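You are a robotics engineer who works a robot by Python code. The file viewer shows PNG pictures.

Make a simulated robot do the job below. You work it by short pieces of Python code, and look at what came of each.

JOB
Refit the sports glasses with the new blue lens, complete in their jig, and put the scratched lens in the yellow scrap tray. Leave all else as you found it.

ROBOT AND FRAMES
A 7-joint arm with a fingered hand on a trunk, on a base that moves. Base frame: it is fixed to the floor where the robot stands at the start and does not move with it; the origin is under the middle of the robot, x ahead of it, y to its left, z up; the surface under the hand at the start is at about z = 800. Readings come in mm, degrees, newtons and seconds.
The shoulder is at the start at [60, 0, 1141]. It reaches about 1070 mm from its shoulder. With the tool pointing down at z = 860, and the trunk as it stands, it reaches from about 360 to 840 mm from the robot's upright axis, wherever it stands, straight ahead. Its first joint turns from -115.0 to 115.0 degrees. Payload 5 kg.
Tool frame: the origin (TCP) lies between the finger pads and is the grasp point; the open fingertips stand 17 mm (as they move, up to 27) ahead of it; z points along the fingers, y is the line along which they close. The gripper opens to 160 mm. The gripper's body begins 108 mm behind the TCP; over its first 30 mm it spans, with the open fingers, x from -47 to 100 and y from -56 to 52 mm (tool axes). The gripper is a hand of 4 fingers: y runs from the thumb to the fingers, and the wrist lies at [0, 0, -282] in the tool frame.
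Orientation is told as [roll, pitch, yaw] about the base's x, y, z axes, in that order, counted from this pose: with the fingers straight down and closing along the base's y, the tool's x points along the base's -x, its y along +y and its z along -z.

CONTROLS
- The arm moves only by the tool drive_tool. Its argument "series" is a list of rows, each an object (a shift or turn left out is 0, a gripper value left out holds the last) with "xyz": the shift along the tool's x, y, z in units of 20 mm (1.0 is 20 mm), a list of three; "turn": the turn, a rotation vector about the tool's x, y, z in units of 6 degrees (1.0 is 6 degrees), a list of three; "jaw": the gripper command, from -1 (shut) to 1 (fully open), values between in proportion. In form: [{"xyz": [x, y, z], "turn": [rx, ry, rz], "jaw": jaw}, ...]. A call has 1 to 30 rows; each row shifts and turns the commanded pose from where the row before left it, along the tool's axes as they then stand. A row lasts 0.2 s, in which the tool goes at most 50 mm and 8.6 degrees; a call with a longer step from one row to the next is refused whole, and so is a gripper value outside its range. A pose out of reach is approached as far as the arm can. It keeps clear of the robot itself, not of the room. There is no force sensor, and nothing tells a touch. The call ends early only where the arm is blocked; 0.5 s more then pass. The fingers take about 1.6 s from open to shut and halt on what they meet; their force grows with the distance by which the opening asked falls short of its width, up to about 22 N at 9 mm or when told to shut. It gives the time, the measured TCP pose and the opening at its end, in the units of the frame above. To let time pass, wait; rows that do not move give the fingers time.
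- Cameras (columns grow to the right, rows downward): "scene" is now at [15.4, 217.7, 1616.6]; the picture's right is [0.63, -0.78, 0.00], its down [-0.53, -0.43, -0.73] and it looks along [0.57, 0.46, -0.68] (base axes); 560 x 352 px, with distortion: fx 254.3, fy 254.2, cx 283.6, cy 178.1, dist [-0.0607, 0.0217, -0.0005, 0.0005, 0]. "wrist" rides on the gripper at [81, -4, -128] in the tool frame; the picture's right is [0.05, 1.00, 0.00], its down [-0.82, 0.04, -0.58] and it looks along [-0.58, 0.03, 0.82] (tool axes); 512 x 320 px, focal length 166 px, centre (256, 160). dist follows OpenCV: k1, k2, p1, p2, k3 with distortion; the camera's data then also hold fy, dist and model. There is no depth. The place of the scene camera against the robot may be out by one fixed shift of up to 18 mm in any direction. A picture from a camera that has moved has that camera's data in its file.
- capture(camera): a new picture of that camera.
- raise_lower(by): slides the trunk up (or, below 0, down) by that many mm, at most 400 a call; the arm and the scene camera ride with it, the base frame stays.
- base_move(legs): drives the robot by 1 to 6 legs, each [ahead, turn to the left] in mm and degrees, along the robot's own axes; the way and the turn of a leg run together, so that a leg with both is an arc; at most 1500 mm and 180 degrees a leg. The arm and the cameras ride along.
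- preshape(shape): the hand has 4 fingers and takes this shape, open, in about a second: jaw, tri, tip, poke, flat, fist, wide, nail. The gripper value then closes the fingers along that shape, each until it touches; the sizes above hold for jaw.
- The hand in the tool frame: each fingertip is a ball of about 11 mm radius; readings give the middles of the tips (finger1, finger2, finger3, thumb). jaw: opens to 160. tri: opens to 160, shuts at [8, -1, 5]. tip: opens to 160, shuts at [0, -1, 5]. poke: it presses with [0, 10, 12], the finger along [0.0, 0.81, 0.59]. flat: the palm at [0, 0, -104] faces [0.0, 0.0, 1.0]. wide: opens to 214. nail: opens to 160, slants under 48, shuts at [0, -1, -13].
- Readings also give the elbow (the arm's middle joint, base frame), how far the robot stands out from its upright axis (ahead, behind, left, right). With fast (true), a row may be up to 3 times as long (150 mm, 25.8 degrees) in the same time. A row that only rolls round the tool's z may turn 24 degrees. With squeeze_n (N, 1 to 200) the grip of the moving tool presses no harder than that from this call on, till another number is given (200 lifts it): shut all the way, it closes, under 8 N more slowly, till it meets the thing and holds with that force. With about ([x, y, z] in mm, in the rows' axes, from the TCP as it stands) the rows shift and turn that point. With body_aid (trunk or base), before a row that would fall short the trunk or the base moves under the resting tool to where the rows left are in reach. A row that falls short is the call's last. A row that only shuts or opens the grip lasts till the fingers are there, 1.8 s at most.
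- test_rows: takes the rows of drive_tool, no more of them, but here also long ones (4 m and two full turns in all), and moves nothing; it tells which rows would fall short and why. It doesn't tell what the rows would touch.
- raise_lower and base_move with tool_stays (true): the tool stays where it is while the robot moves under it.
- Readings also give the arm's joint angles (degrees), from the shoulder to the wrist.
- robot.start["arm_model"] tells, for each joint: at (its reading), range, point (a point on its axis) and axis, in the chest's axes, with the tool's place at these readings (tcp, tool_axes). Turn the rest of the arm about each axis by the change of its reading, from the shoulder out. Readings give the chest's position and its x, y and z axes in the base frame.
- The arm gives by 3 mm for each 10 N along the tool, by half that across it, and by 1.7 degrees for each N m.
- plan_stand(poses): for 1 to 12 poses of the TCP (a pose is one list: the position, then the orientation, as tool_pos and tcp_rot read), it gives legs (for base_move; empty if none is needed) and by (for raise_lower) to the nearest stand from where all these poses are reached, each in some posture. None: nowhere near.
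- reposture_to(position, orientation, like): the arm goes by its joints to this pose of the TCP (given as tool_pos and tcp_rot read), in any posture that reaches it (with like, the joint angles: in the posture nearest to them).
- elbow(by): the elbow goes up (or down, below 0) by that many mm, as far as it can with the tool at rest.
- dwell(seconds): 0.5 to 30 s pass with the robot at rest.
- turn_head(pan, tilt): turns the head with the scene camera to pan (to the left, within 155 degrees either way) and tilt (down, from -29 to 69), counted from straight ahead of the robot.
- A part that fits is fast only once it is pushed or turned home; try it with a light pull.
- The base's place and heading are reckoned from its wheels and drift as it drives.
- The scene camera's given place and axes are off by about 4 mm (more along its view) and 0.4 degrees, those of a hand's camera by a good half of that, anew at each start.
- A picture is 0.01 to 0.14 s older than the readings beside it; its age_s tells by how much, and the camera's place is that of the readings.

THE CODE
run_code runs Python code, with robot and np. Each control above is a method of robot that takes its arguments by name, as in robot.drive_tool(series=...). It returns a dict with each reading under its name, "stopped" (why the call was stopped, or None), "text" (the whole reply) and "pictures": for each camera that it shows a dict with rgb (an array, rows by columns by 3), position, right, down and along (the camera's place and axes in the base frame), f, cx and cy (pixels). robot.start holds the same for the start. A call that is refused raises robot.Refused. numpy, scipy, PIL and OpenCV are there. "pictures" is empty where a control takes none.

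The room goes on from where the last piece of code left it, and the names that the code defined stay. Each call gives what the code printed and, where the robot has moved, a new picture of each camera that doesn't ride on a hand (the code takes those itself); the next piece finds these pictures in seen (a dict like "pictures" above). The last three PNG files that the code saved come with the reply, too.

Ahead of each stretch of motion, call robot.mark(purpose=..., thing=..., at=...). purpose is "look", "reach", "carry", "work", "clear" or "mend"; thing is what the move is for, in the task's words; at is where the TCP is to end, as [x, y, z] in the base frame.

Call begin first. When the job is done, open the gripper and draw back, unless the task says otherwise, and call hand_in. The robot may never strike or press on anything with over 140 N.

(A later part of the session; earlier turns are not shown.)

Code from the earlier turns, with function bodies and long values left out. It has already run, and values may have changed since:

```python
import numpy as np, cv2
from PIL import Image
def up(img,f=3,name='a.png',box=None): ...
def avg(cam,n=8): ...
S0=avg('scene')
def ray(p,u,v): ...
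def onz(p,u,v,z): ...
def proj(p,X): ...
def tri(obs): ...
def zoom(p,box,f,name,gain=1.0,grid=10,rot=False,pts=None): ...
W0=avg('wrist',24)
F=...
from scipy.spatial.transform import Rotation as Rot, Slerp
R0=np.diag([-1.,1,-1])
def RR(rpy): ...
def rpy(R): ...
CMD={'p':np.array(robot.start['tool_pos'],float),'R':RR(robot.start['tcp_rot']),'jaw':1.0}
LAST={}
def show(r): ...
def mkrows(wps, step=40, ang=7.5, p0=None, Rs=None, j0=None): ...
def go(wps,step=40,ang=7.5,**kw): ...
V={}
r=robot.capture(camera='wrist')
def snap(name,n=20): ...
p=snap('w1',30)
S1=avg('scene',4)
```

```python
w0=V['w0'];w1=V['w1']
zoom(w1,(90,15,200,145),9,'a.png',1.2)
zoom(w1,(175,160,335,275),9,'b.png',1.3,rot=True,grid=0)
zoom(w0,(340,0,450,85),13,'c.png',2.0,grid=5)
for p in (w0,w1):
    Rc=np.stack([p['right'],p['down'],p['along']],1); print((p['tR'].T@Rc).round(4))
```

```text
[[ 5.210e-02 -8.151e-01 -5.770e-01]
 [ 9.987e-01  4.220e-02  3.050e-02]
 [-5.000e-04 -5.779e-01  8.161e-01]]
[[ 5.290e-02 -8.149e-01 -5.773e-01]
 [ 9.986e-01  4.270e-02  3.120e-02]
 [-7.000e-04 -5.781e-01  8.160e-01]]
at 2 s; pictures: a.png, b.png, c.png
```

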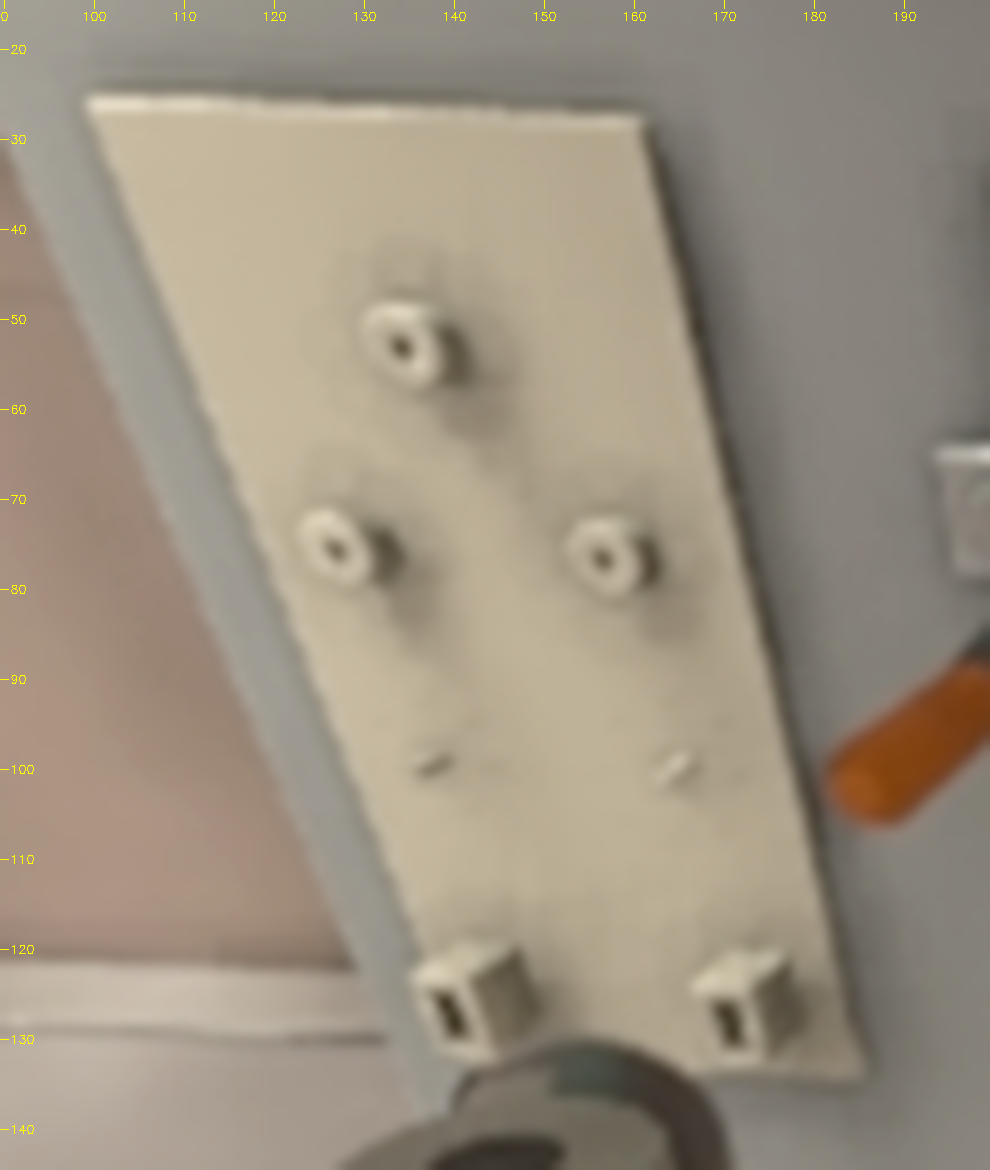

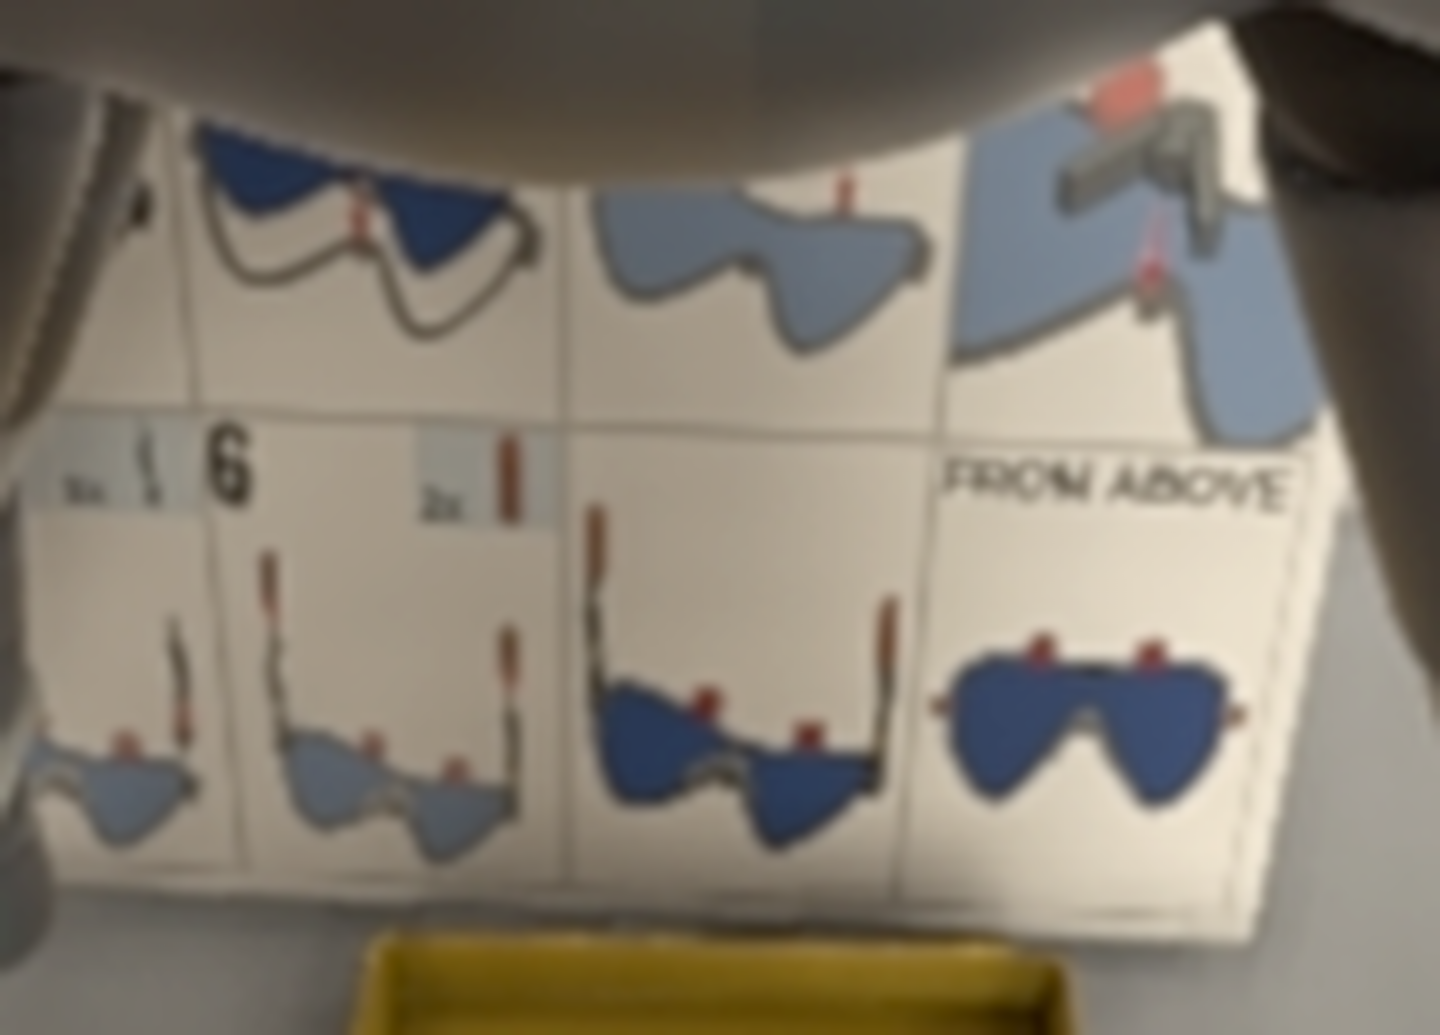

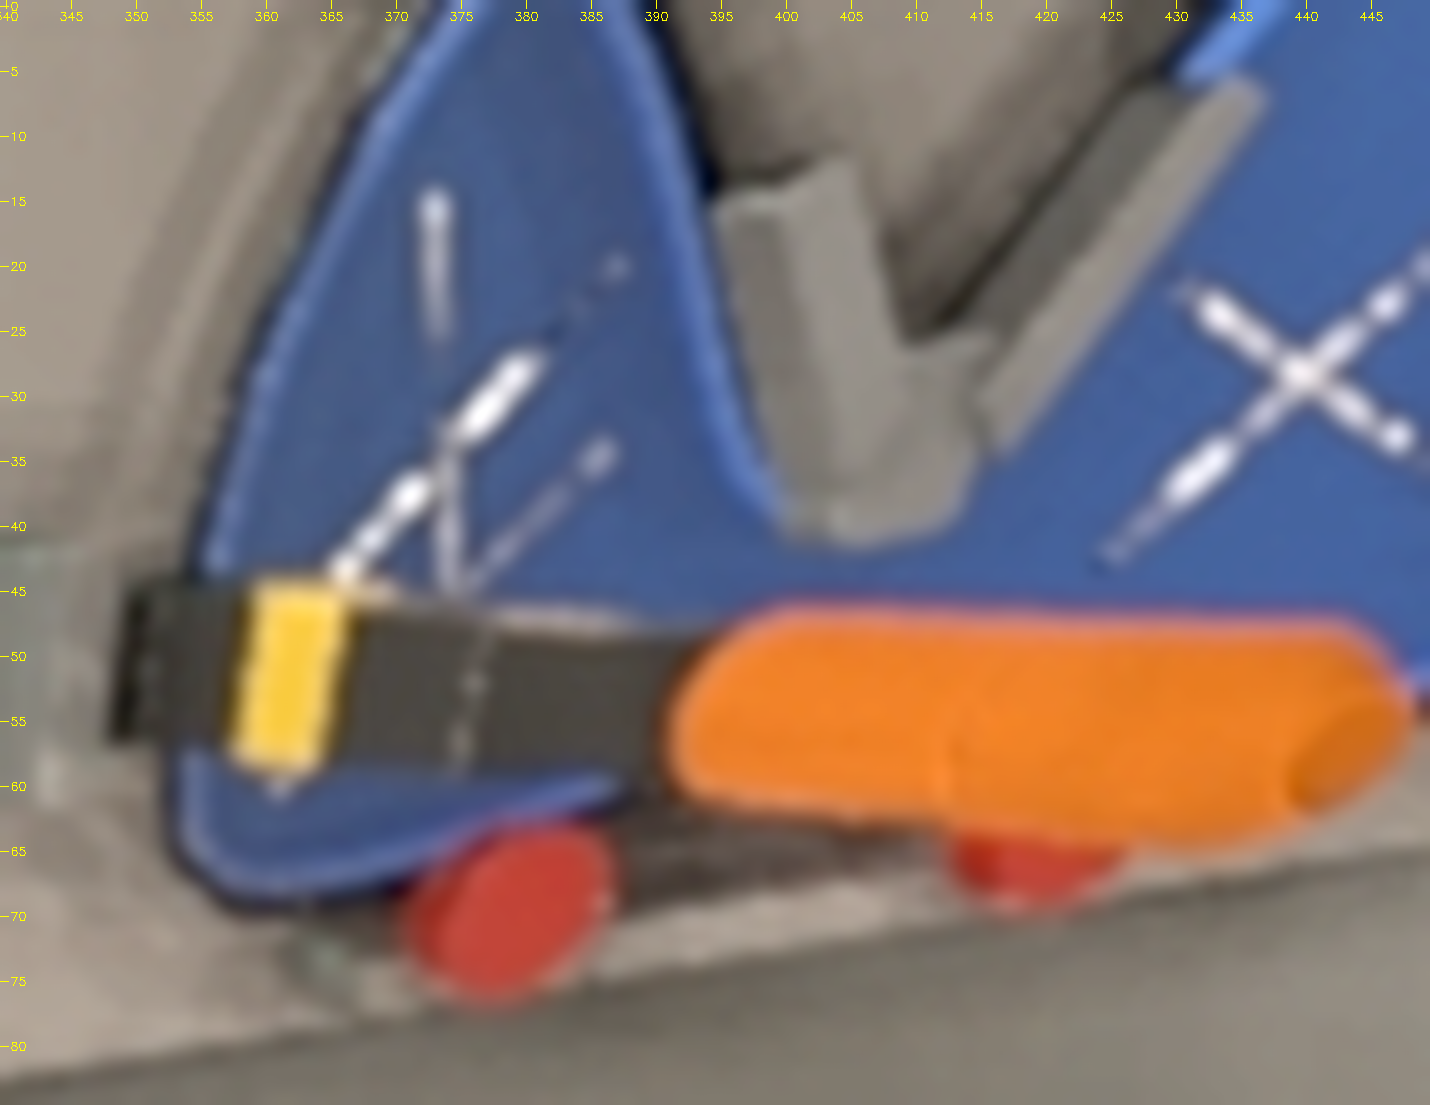

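```python
F={'rack NR':((205.6,17),(99.2,25.8)),'rack NL':((276.5,2.2),(160.7,27.8)),'rack FL':((284.7,130.5),(185.7,134.3)),
'sockA':((244.9,41.3),(134.2,52.9)),'sockL':((266.3,65.6),(156.5,76.6)),'sockR':((232.6,71.7),(126.9,75.5)),
'rectL':((275.7,125.3),(170.6,128)),'rectR':((241.3,130.3),(139.6,127)),
'pinR top':((380.3,69.6),(243.7,98.6)),'pinL top':((420.3,63),(275.3,99.7)),'topR':((443.3,57.5),(184.8,101.5)),'band':((361.8,51.5),(207.5,84)),
'screw':((314.5,49),(199.3,71)),'jigFR':((322.5,84.5),(208.7,101.7)),'jigFL':((454,63.5),(309.3,104.8)),
'nose apexR':((403.5,41.2),(257.5,81.7)),'nose apexL':((412.5,39.5),(263.5,81.7)),'wingR out':((399.5,13.5),(247.8,60.3)),'wingL out':((437,7.2),(274.5,61.5)),
'crossL':((439.7,28.3),(284.2,76.8)),'crossR':((373.7,33.8),(234,71.7)),'scr end':((385.7,34.6),(245.4,72.8)),'scrL end':((461,10),(293.3,67.5)),
'newlens':((462.5,115.3),(317,145.3))}
for k,(a,b) in F.items():
    X,e=tri([(w0,*a),(w1,*b)]); print(k,X.round(1),e)
zoom(w1,(295,70,420,160),11,'a.png',1.5)
zoom(w1,(235,50,290,110),20,'b.png',1.8,grid=5)
```

```text
rack NR [414.2  57.8 799.8] [1.4, 1.4]
rack NL [392.5 159.6 801. ] [0.8, 0.8]
rack FL [588.  201.2 800.6] [1.0, 1.0]
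sockA [439.7 116.3 812. ] [0.7, 0.7]
sockL [469.9 151.3 812.9] [0.7, 0.7]
sockR [481.7  96.4 811.5] [0.7, 0.7]
rectL [566.6 177.1 824.4] [0.4, 0.4]
rectR [580.4 111.7 824.3] [0.4, 0.4]
pinR top [463.1 320.  840.4] [0.1, 0.1]
pinL top [452.  379.1 835.1] [0.2, 0.2]
topR [441.1 262.4 985.9] [0.7, 0.7]
band [442.8 261.  881.8] [0.9, 0.9]
screw [443.5 226.8 801.8] [0.3, 0.3]
jigFR [493.5 250.8 811.9] [0.9, 0.9]
jigFL [450.9 455.9 810. ] [0.3, 0.3]
nose apexR [428.4 337.9 837.1] [1.0, 1.0]
nose apexL [425.8 348.3 838.3] [0.8, 0.8]
wingR out [400.5 314.3 840.1] [0.6, 0.6]
wingL out [391.9 358.  839.9] [0.2, 0.2]
crossL [410.9 383.1 831.5] [0.2, 0.2]
crossR [422.8 294.1 834.9] [1.3, 1.3]
scr end [421.4 314.  829.4] [0.3, 0.3]
scrL end [392.7 392.1 837.9] [0.4, 0.4]
newlens [524.8 500.1 837.7] [0.1, 0.1]
at 2 s; pictures: a.png, b.png
```

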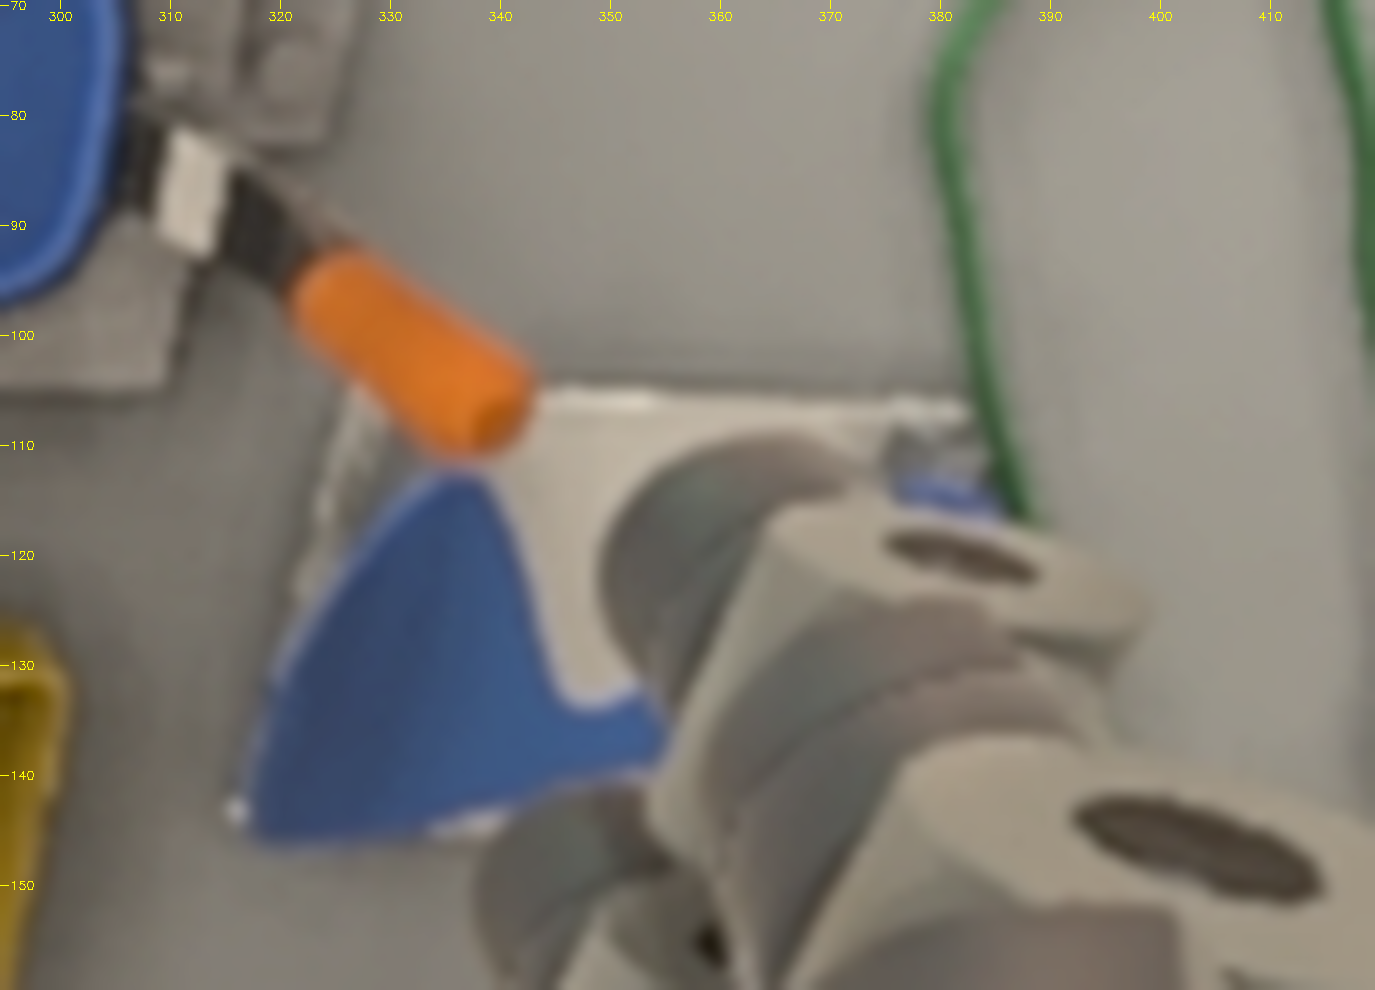

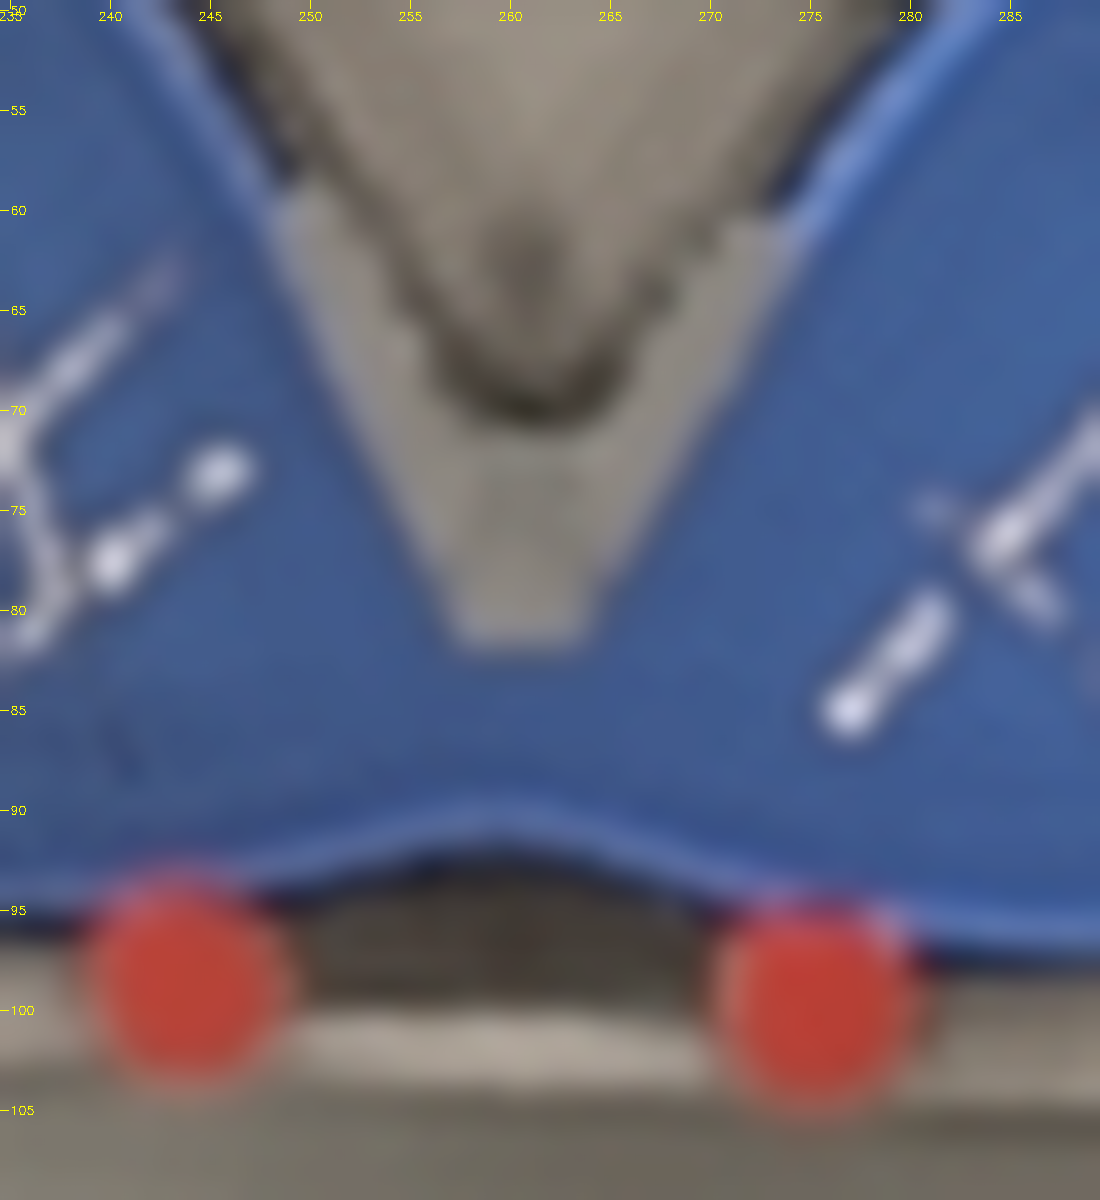

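```python
robot.mark(purpose='reach',thing='nose piece',at=[450,342,1035])
r=robot.preshape(shape='nail'); show(r)
r=robot.drive_tool(series=[{'jaw':-0.55}]); CMD['jaw']=-0.55; show(r)
p=snap('w2',30); S2=avg('scene',4)
zoom(p,(0,0,512,320),3,'a.png',1.4,grid=20)
zoom(p,(180,100,340,240),8,'b.png',1.6)
zoom(S2,(290,160,410,270),10,'c.png',1.3)
```

```text
t 2.8 pos [452.1, 341.2, 1033.4] rot [0.2, -0.2, 10.9] w 159.7 stop None | cmd [ 450.  342. 1035.] [ 0.  0. 11.]
  tips [[29.7, 122.1, -11.9], [0.7, 89.9, 6.3], [-30.7, 122.7, -11.8], [0.1, -93.3, 3.8]] q [-19.9, 21.2, 25.5, 102.8, -29.1, 68.3, -70.2] chest [0.8, -0.9, 1141.4]
t 5.8 pos [452.1, 341.2, 1033.4] rot [0.2, -0.2, 10.9] w 36.0 stop None | cmd [ 450.  342. 1035.] [ 0.  0. 11.]
  tips [[29.4, 122.9, -12.1], [-0.2, 28.1, -12.1], [-30.3, 123.3, -13.3], [0.1, -31.1, -14.0]] q [-19.9, 21.2, 25.5, 102.8, -29.1, 68.3, -70.2] chest [0.8, -0.9, 1141.4]
std 4.604479939268463
w2 cam [ 375.3  321.5 1162.3] in tool [  78.7   -4.4 -129.2]
std 0.6232160197103105
at 6 s; pictures: scene, a.png, b.png, c.png
```

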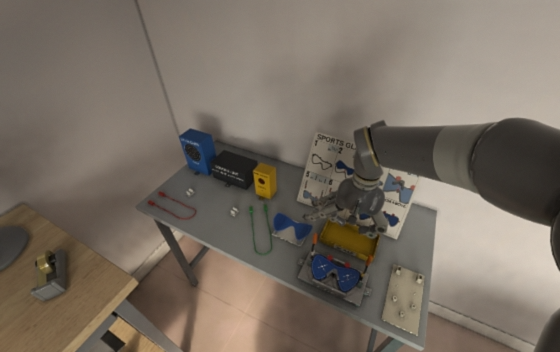

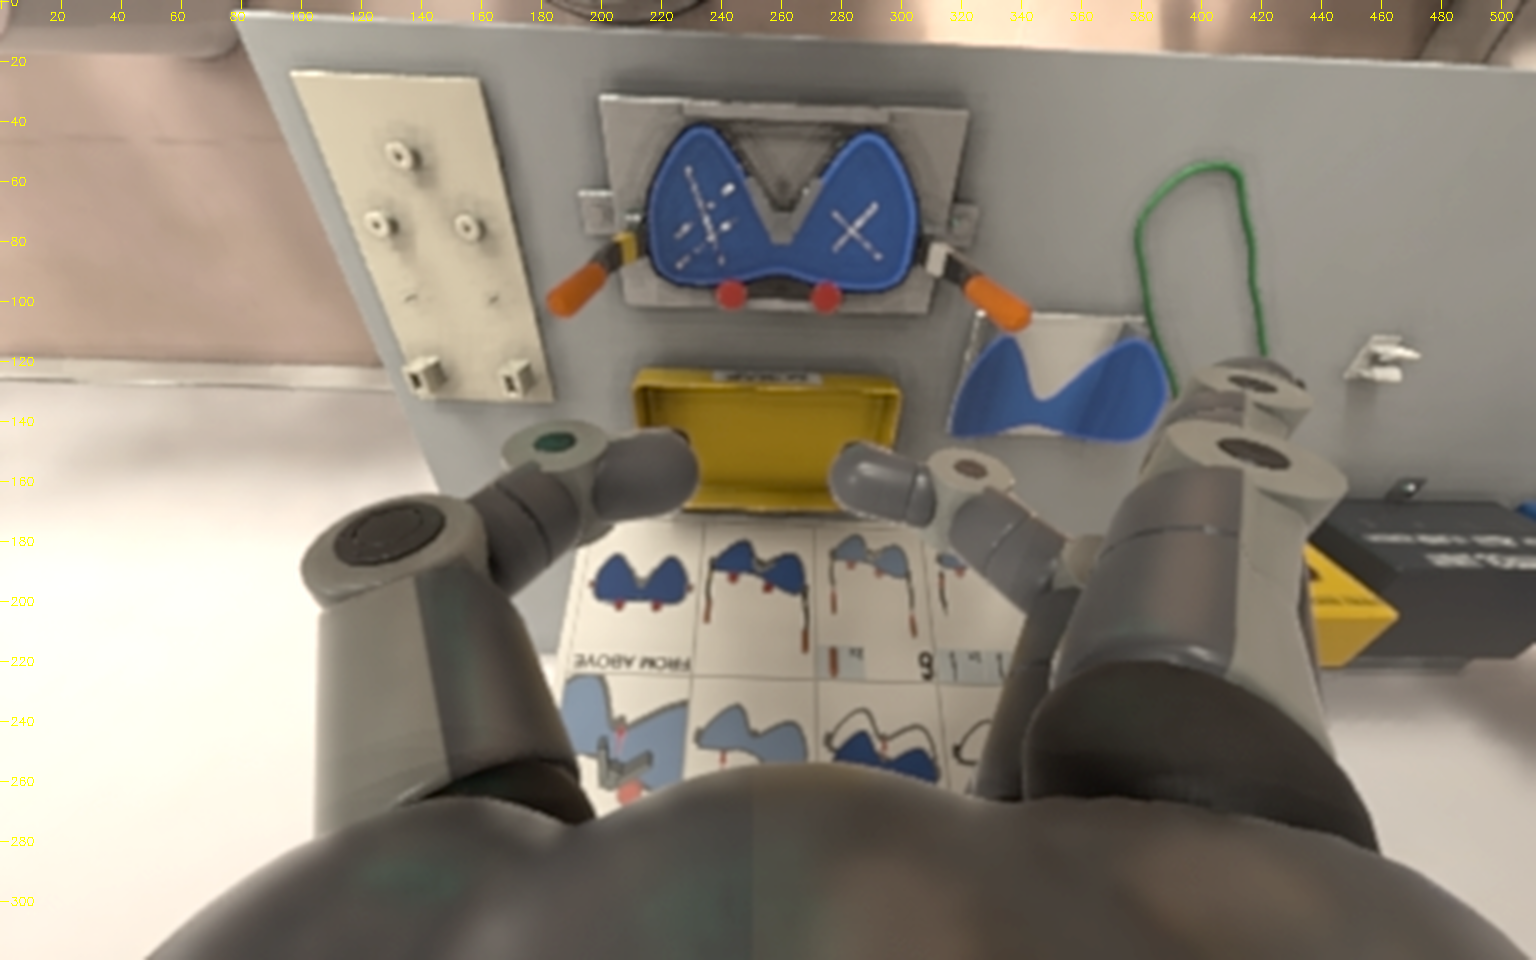

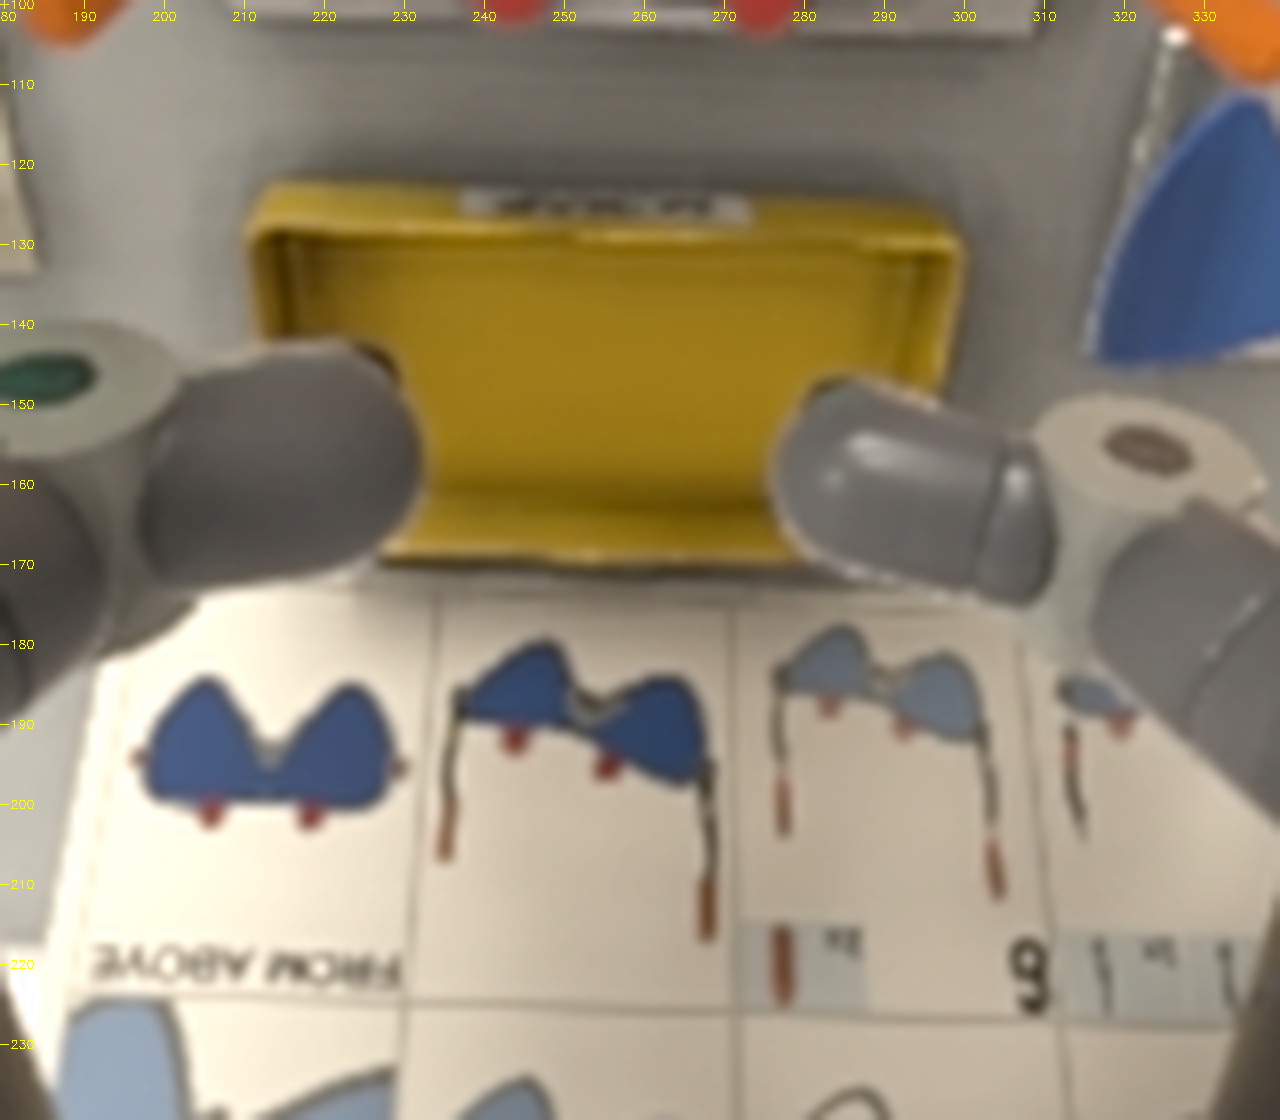

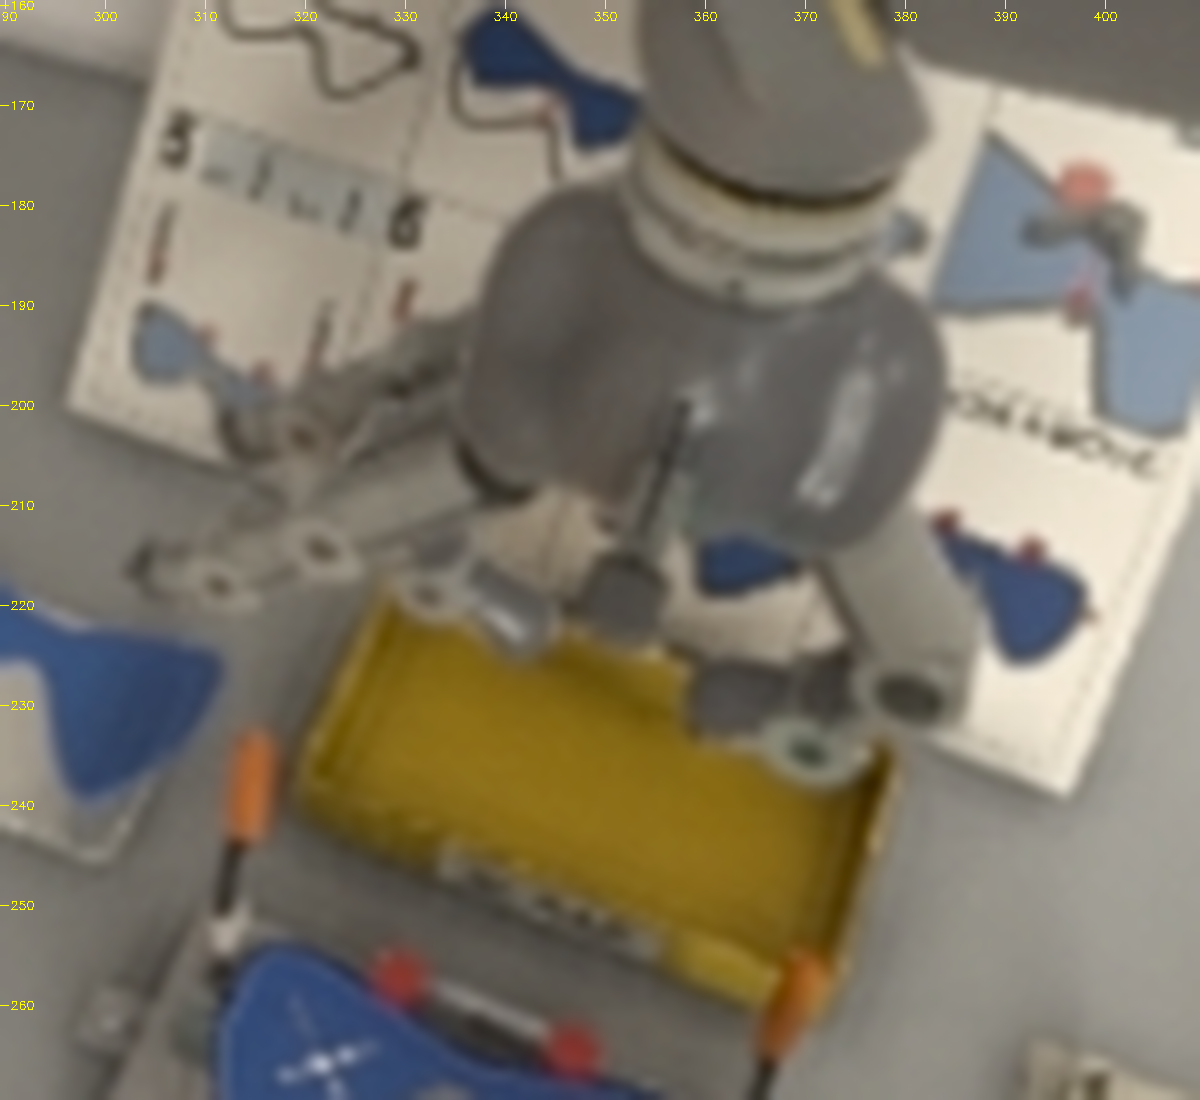

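```python
w2=V['w2']
YAW=12.0
eu=np.array([-np.sin(np.radians(YAW)),np.cos(np.radians(YAW)),0]); ev=np.array([np.cos(np.radians(YAW)),np.sin(np.radians(YAW)),0]); ez=np.array([0,0,1.])
O=np.array([427.1,343.1,0])
def J(u,v,z): return O+u*eu+v*ev+z*ez
def toJ(X): X=np.array(X,float)-O; return np.stack([X@eu,X@ev,X@ez],-1)
def ortho(p,z,ur,vr,s,name,gain=1.6,step=10,pts=None):
    # picture: right = -u (robot's right), up = +v
    us=np.arange(ur[1],ur[0],-1/s); vs=np.arange(vr[1],vr[0],-1/s)
    U,Vv=np.meshgrid(us,vs); Z=z(U,Vv) if callable(z) else np.full_like(U,z)
    X=O+U[...,None]*eu+Vv[...,None]*ev+Z[...,None]*ez
    uv=proj(p,X.reshape(-1,3)).reshape(U.shape+(2,)).astype(np.float32)
    im=cv2.remap(p['rgb'],uv[...,0],uv[...,1],cv2.INTER_LANCZOS4)
    im=np.clip(255*(im/255*gain)**0.8,0,255).astype(np.uint8)
    for u in range(int(np.ceil(ur[0]/step)*step),int(ur[1]),step):
        x=int((ur[1]-u)*s); cv2.putText(im,str(u),(x-10,14),0,.4,(255,255,0),1)
        for v in range(int(np.ceil(vr[0]/step)*step),int(vr[1]),step):
            y=int((vr[1]-v)*s); cv2.drawMarker(im,(x,y),(255,255,0),cv2.MARKER_CROSS,5,1)
    for v in range(int(np.ceil(vr[0]/step)*step),int(vr[1]),step):
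        cv2.putText(im,str(v),(2,int((vr[1]-v)*s)+4),0,.4,(255,255,0),1)
    if pts is not None:
        for u,v in pts: cv2.circle(im,(int((ur[1]-u)*s),int((vr[1]-v)*s)),2,(0,255,0),-1)
    if name: Image.fromarray(im).save(name)
    return im
ortho(w2,838,(-100,100),(-75,55),7,'a.png')
ortho(w0,838,(-100,100),(-75,55),7,'b.png')
# hand joints in the tool frame
CAMT=np.array([80.6,-4.0,-128.4]); RCT=w0['tR'].T@np.stack([w0['right'],w0['down'],w0['along']],1)
def tray_(u,v): return RCT@np.array([(u-256)/165.8,(v-160)/165.8,1])
def onx(u,v,x): d=tray_(u,v); return CAMT+d*(x-CAMT[0])/d[0]
def ontz(u,v,z): d=tray_(u,v); return CAMT+d*(z-CAMT[2])/d[2]
for k,(u,v,x) in dict(thDIP=(185,147,13),thPIP=(129.5,177,15),thPIPout=(101,188,15),f2DIP=(323,156,11),f1DIP=(417,128,41),f1PIP=(418,151,42),thtip=(217,157.5,0),f2tip=(288,158.5,0),thedge=(232.3,158,0),f2edge=(276,159,0)).items(): print(k,onx(u,v,x).round(1))
for k,px in dict(topL=(338.5,107.5),topR=(184.8,101.5)).items(): print(k,toJ(onz(w2,*px,986)).round(1))
zoom(w2,(305,95,400,155),14,'c.png',1.4,grid=5)
```

```text
thDIP [ 13.  -54.6 -19.6]
thPIP [ 15.  -72.1 -57.5]
thPIPout [ 15.  -81.  -66.6]
f2DIP [ 11.   52.2 -20.7]
f1DIP [ 41.  102.4 -28.9]
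f1PIP [ 42.   76.4 -60.6]
thtip [  0.  -32.6 -13.2]
f2tip [  0.   28.1 -10.1]
thedge [  0.  -19.8 -12.9]
f2edge [  0.   17.5 -11.7]
topL [ 80.   -1.6 986. ]
topR [-82.2  -2.6 986. ]
at 6 s; pictures: a.png, b.png, c.png
```

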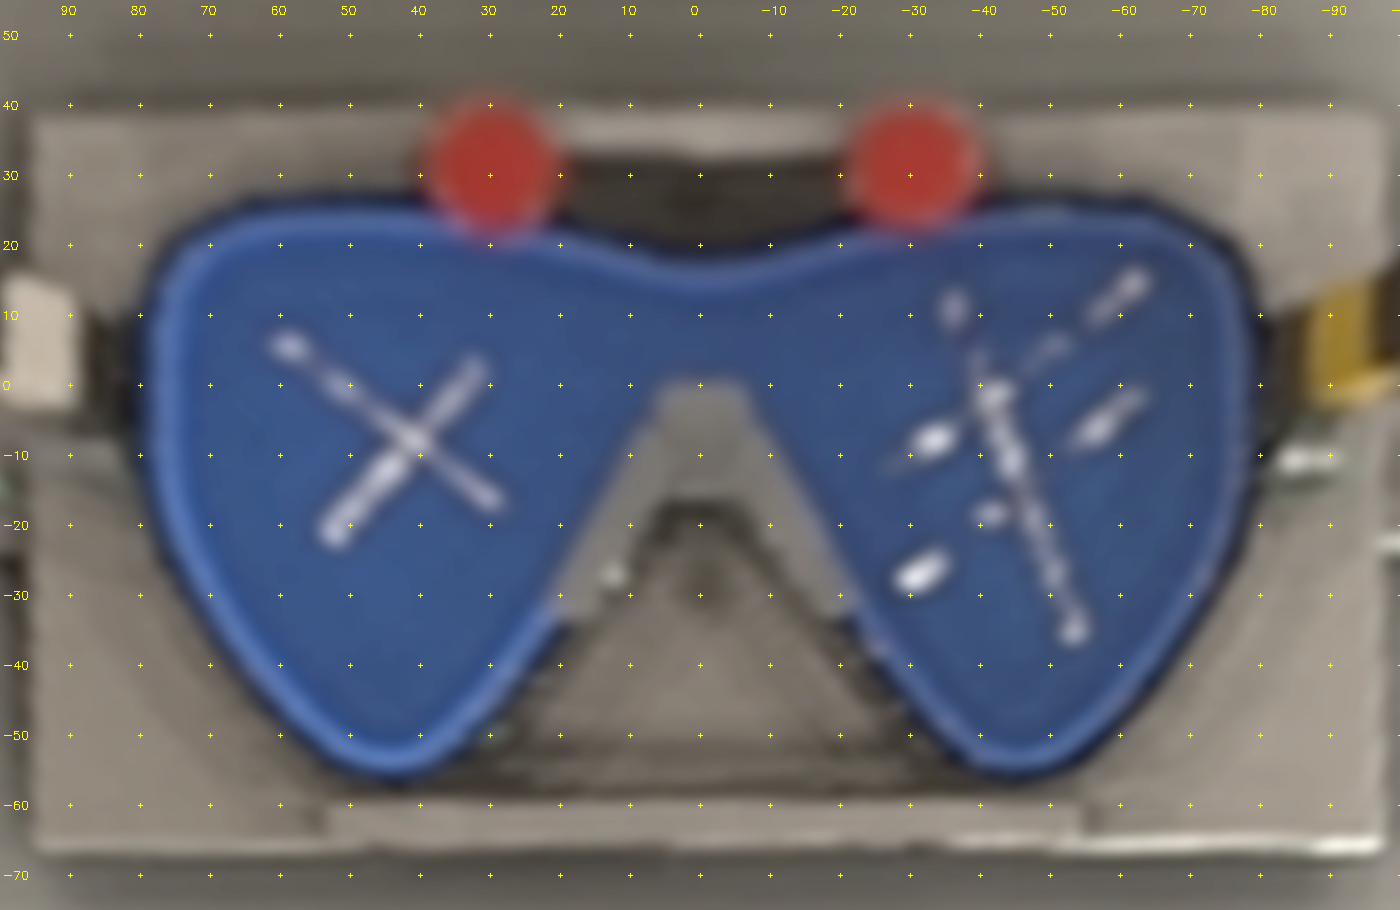

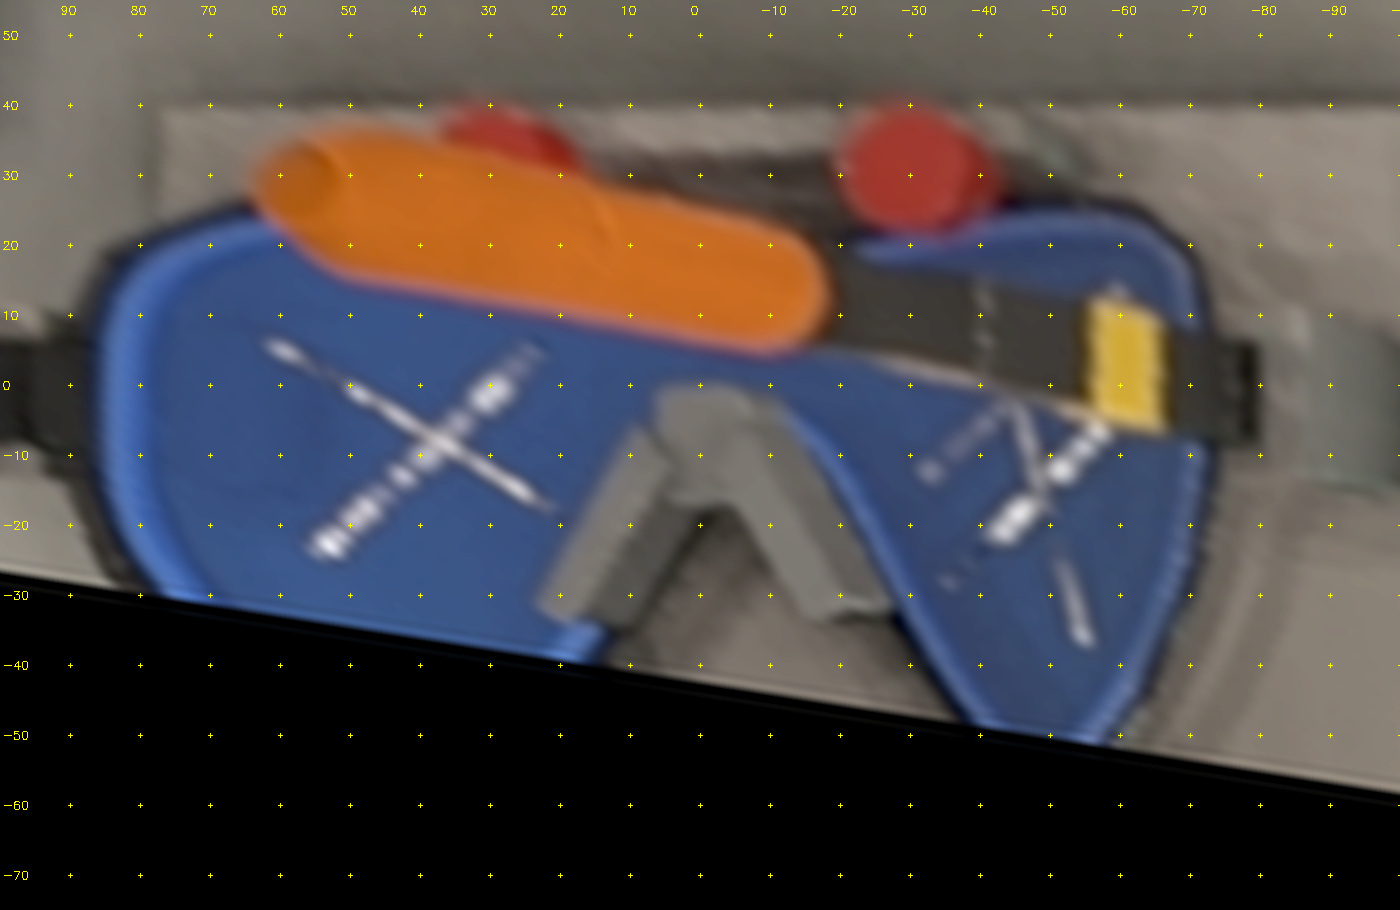

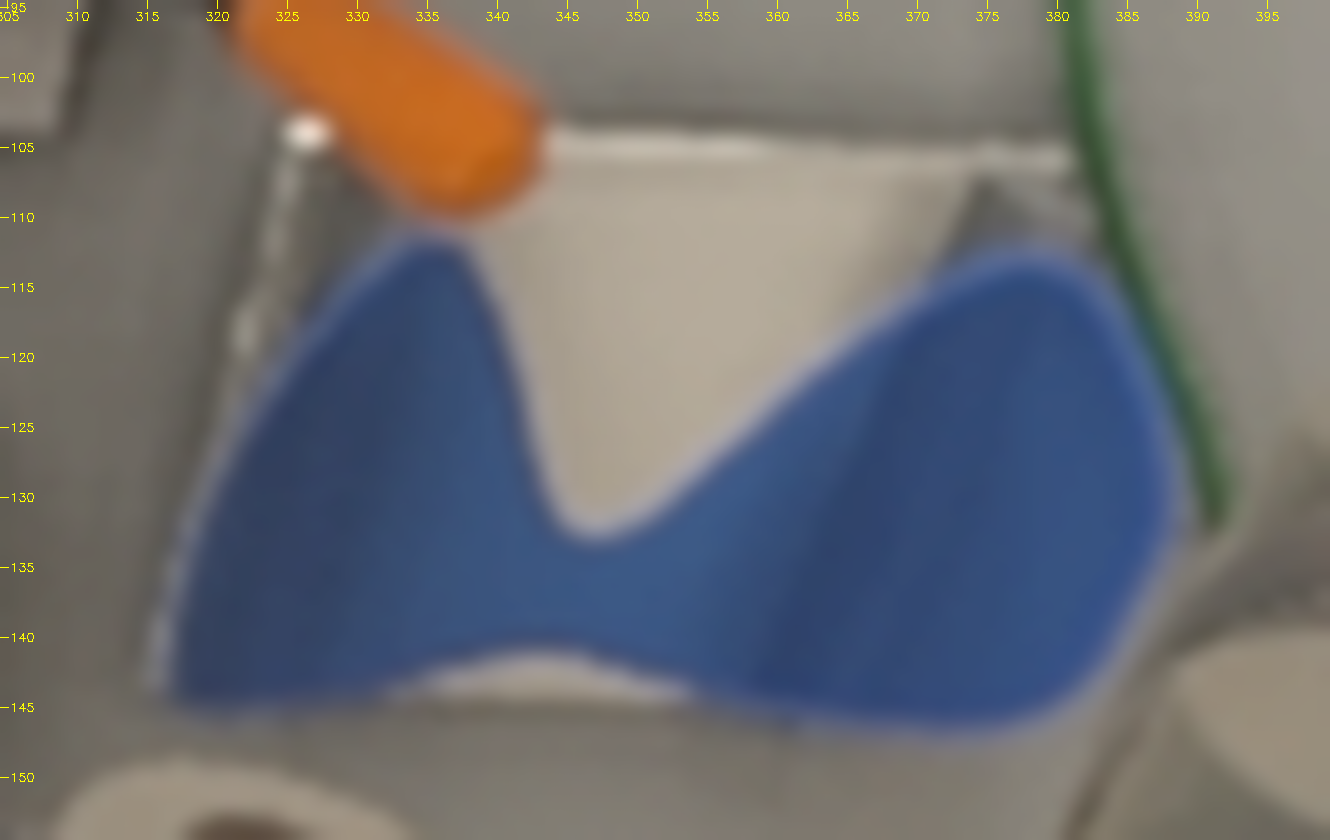

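```python
def RJ(dyaw=0,tilt=0,lean=0):
    return Rot.from_rotvec(ez*np.radians(dyaw)).as_matrix()@Rot.from_rotvec(-eu*np.radians(tilt)).as_matrix()@Rot.from_rotvec(ev*np.radians(lean)).as_matrix()@RR([0,0,YAW-90])
def handpts(w=36):
    parts={}
    def caps(pts,r):
        out=[]
        for a,b in zip(pts[:-1],pts[1:]):
            for t in np.linspace(0,1,8): out.append(list(np.array(a)*(1-t)+np.array(b)*t)+[r])
        return np.array(out)
    h=(w-36)/2
    parts['thumb']=caps([(0,-31.5-h,-13.5),(0,-54.6-h,-20),(0,-72-h,-57.5),(0,-42,-115)],13)
    parts['f2']=caps([(0,28.3-h*-1,-12.5),(0,52+h,-21),(0,68+h,-58),(0,38,-115)],11.5)
    for n,x in(('f1',30),('f3',-30)): parts[n]=caps([(x,123,-12.5),(x,102,-29),(x,76,-60),(x,38,-115)],11.5)
    parts['cam']=np.array([(x,y,z,2) for x in np.linspace(68,98,7) for y in np.linspace(-14,6,5) for z in np.linspace(-150,-120,7)])
    parts['rod']=caps([(81,-4,-140),(45,-4,-165)],6)
    th=np.linspace(0,2*np.pi,72)
    sx=np.sign(np.cos(th))*abs(np.cos(th))**(2/3); sy=np.sign(np.sin(th))*abs(np.sin(th))**(2/3)
    parts['body']=np.array([(1.5+48.5*a,-2+54*b,z,0) for a,b in zip(sx,sy) for z in np.linspace(-167,-108,8)])
    return parts
def clear(P,R,w=36):
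    out={}
    for n,a in handpts(w).items():
        X=toJ(P+a[:,:3]@R.T); best=1e9
        for tu in(81,-82):
            d=np.sqrt((X[:,0]-tu)**2+(X[:,1]+2)**2+np.maximum(X[:,2]-982,0)**2)-7-a[:,3]; best=min(best,d.min())
        out[n]=(round(float(best),1),round(float((X[:,2]-a[:,3]).min()),1))
    return out
for a in[(0,0,0),(4,5,0),(3,6,3),(0,7,4),(4,6,4)]: print(a,clear(J(0,-10,827),RJ(*a)))
Rn=RJ(3,6,3)
robot.mark(purpose='reach',thing='nose piece',at=J(0,-10,828).round().tolist())
r=go([(J(0,-5,1012),RJ(20,4,2),None),(J(0,-10,985),Rn,None),(J(0,-10,905),Rn,None)],step=30,ang=8.3)
p=snap('n1',30)
zoom(p,(0,0,512,320),3,'a.png',1.4,grid=20)
ortho(p,838,(-100,100),(-75,55),7,'b.png')
```

```text
(0, 0, 0) {'thumb': (70.1, 827.5), 'f2': (65.0, 828.0), 'f1': (40.7, 828.0), 'f3': (41.5, 828.0), 'cam': (-6.2, 945.0), 'rod': (-1.0, 961.0), 'body': (24.1, 935.0)}
(4, 5, 0) {'thumb': (69.4, 824.7), 'f2': (62.9, 830.4), 'f1': (33.7, 838.7), 'f3': (39.8, 838.7), 'cam': (9.3, 943.3), 'rod': (16.8, 960.1), 'body': (24.5, 929.7)}
(3, 6, 3) {'thumb': (69.4, 824.1), 'f2': (60.9, 830.9), 'f1': (39.6, 842.3), 'f3': (32.9, 839.2), 'cam': (10.3, 946.3), 'rod': (19.0, 963.8), 'body': (21.0, 927.4)}
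(0, 7, 4) {'thumb': (70.8, 823.5), 'f2': (57.1, 831.3), 'f1': (42.6, 844.9), 'f3': (28.4, 840.8), 'cam': (8.5, 946.8), 'rod': (18.3, 964.7), 'body': (19.1, 925.7)}
(4, 6, 4) {'thumb': (68.6, 824.1), 'f2': (59.5, 830.9), 'f1': (41.1, 842.8), 'f3': (31.9, 838.7), 'cam': (11.8, 947.3), 'rod': (21.1, 965.1), 'body': (18.2, 926.8)}
t 9.2 pos [416.4, 342.1, 905.6] rot [6.2, 3.0, -74.6] w 35.5 stop None | cmd [417.3 341.  905. ] [  6.    3.  -74.7]
  tips [[30.7, 125.5, -14.8], [-0.2, 28.1, -12.1], [-29.4, 124.7, -14.8], [0.1, -31.1, -14.0]] q [-35.0, 24.6, 10.3, 119.2, -18.4, 34.9, 27.9] chest [0.5, -1.1, 1141.5]
std 2.506083167807195
n1 cam [ 380.   408.8 1034.7] in tool [  80.6   -3.8 -126.2]
at 9 s; pictures: scene, a.png, b.png
```

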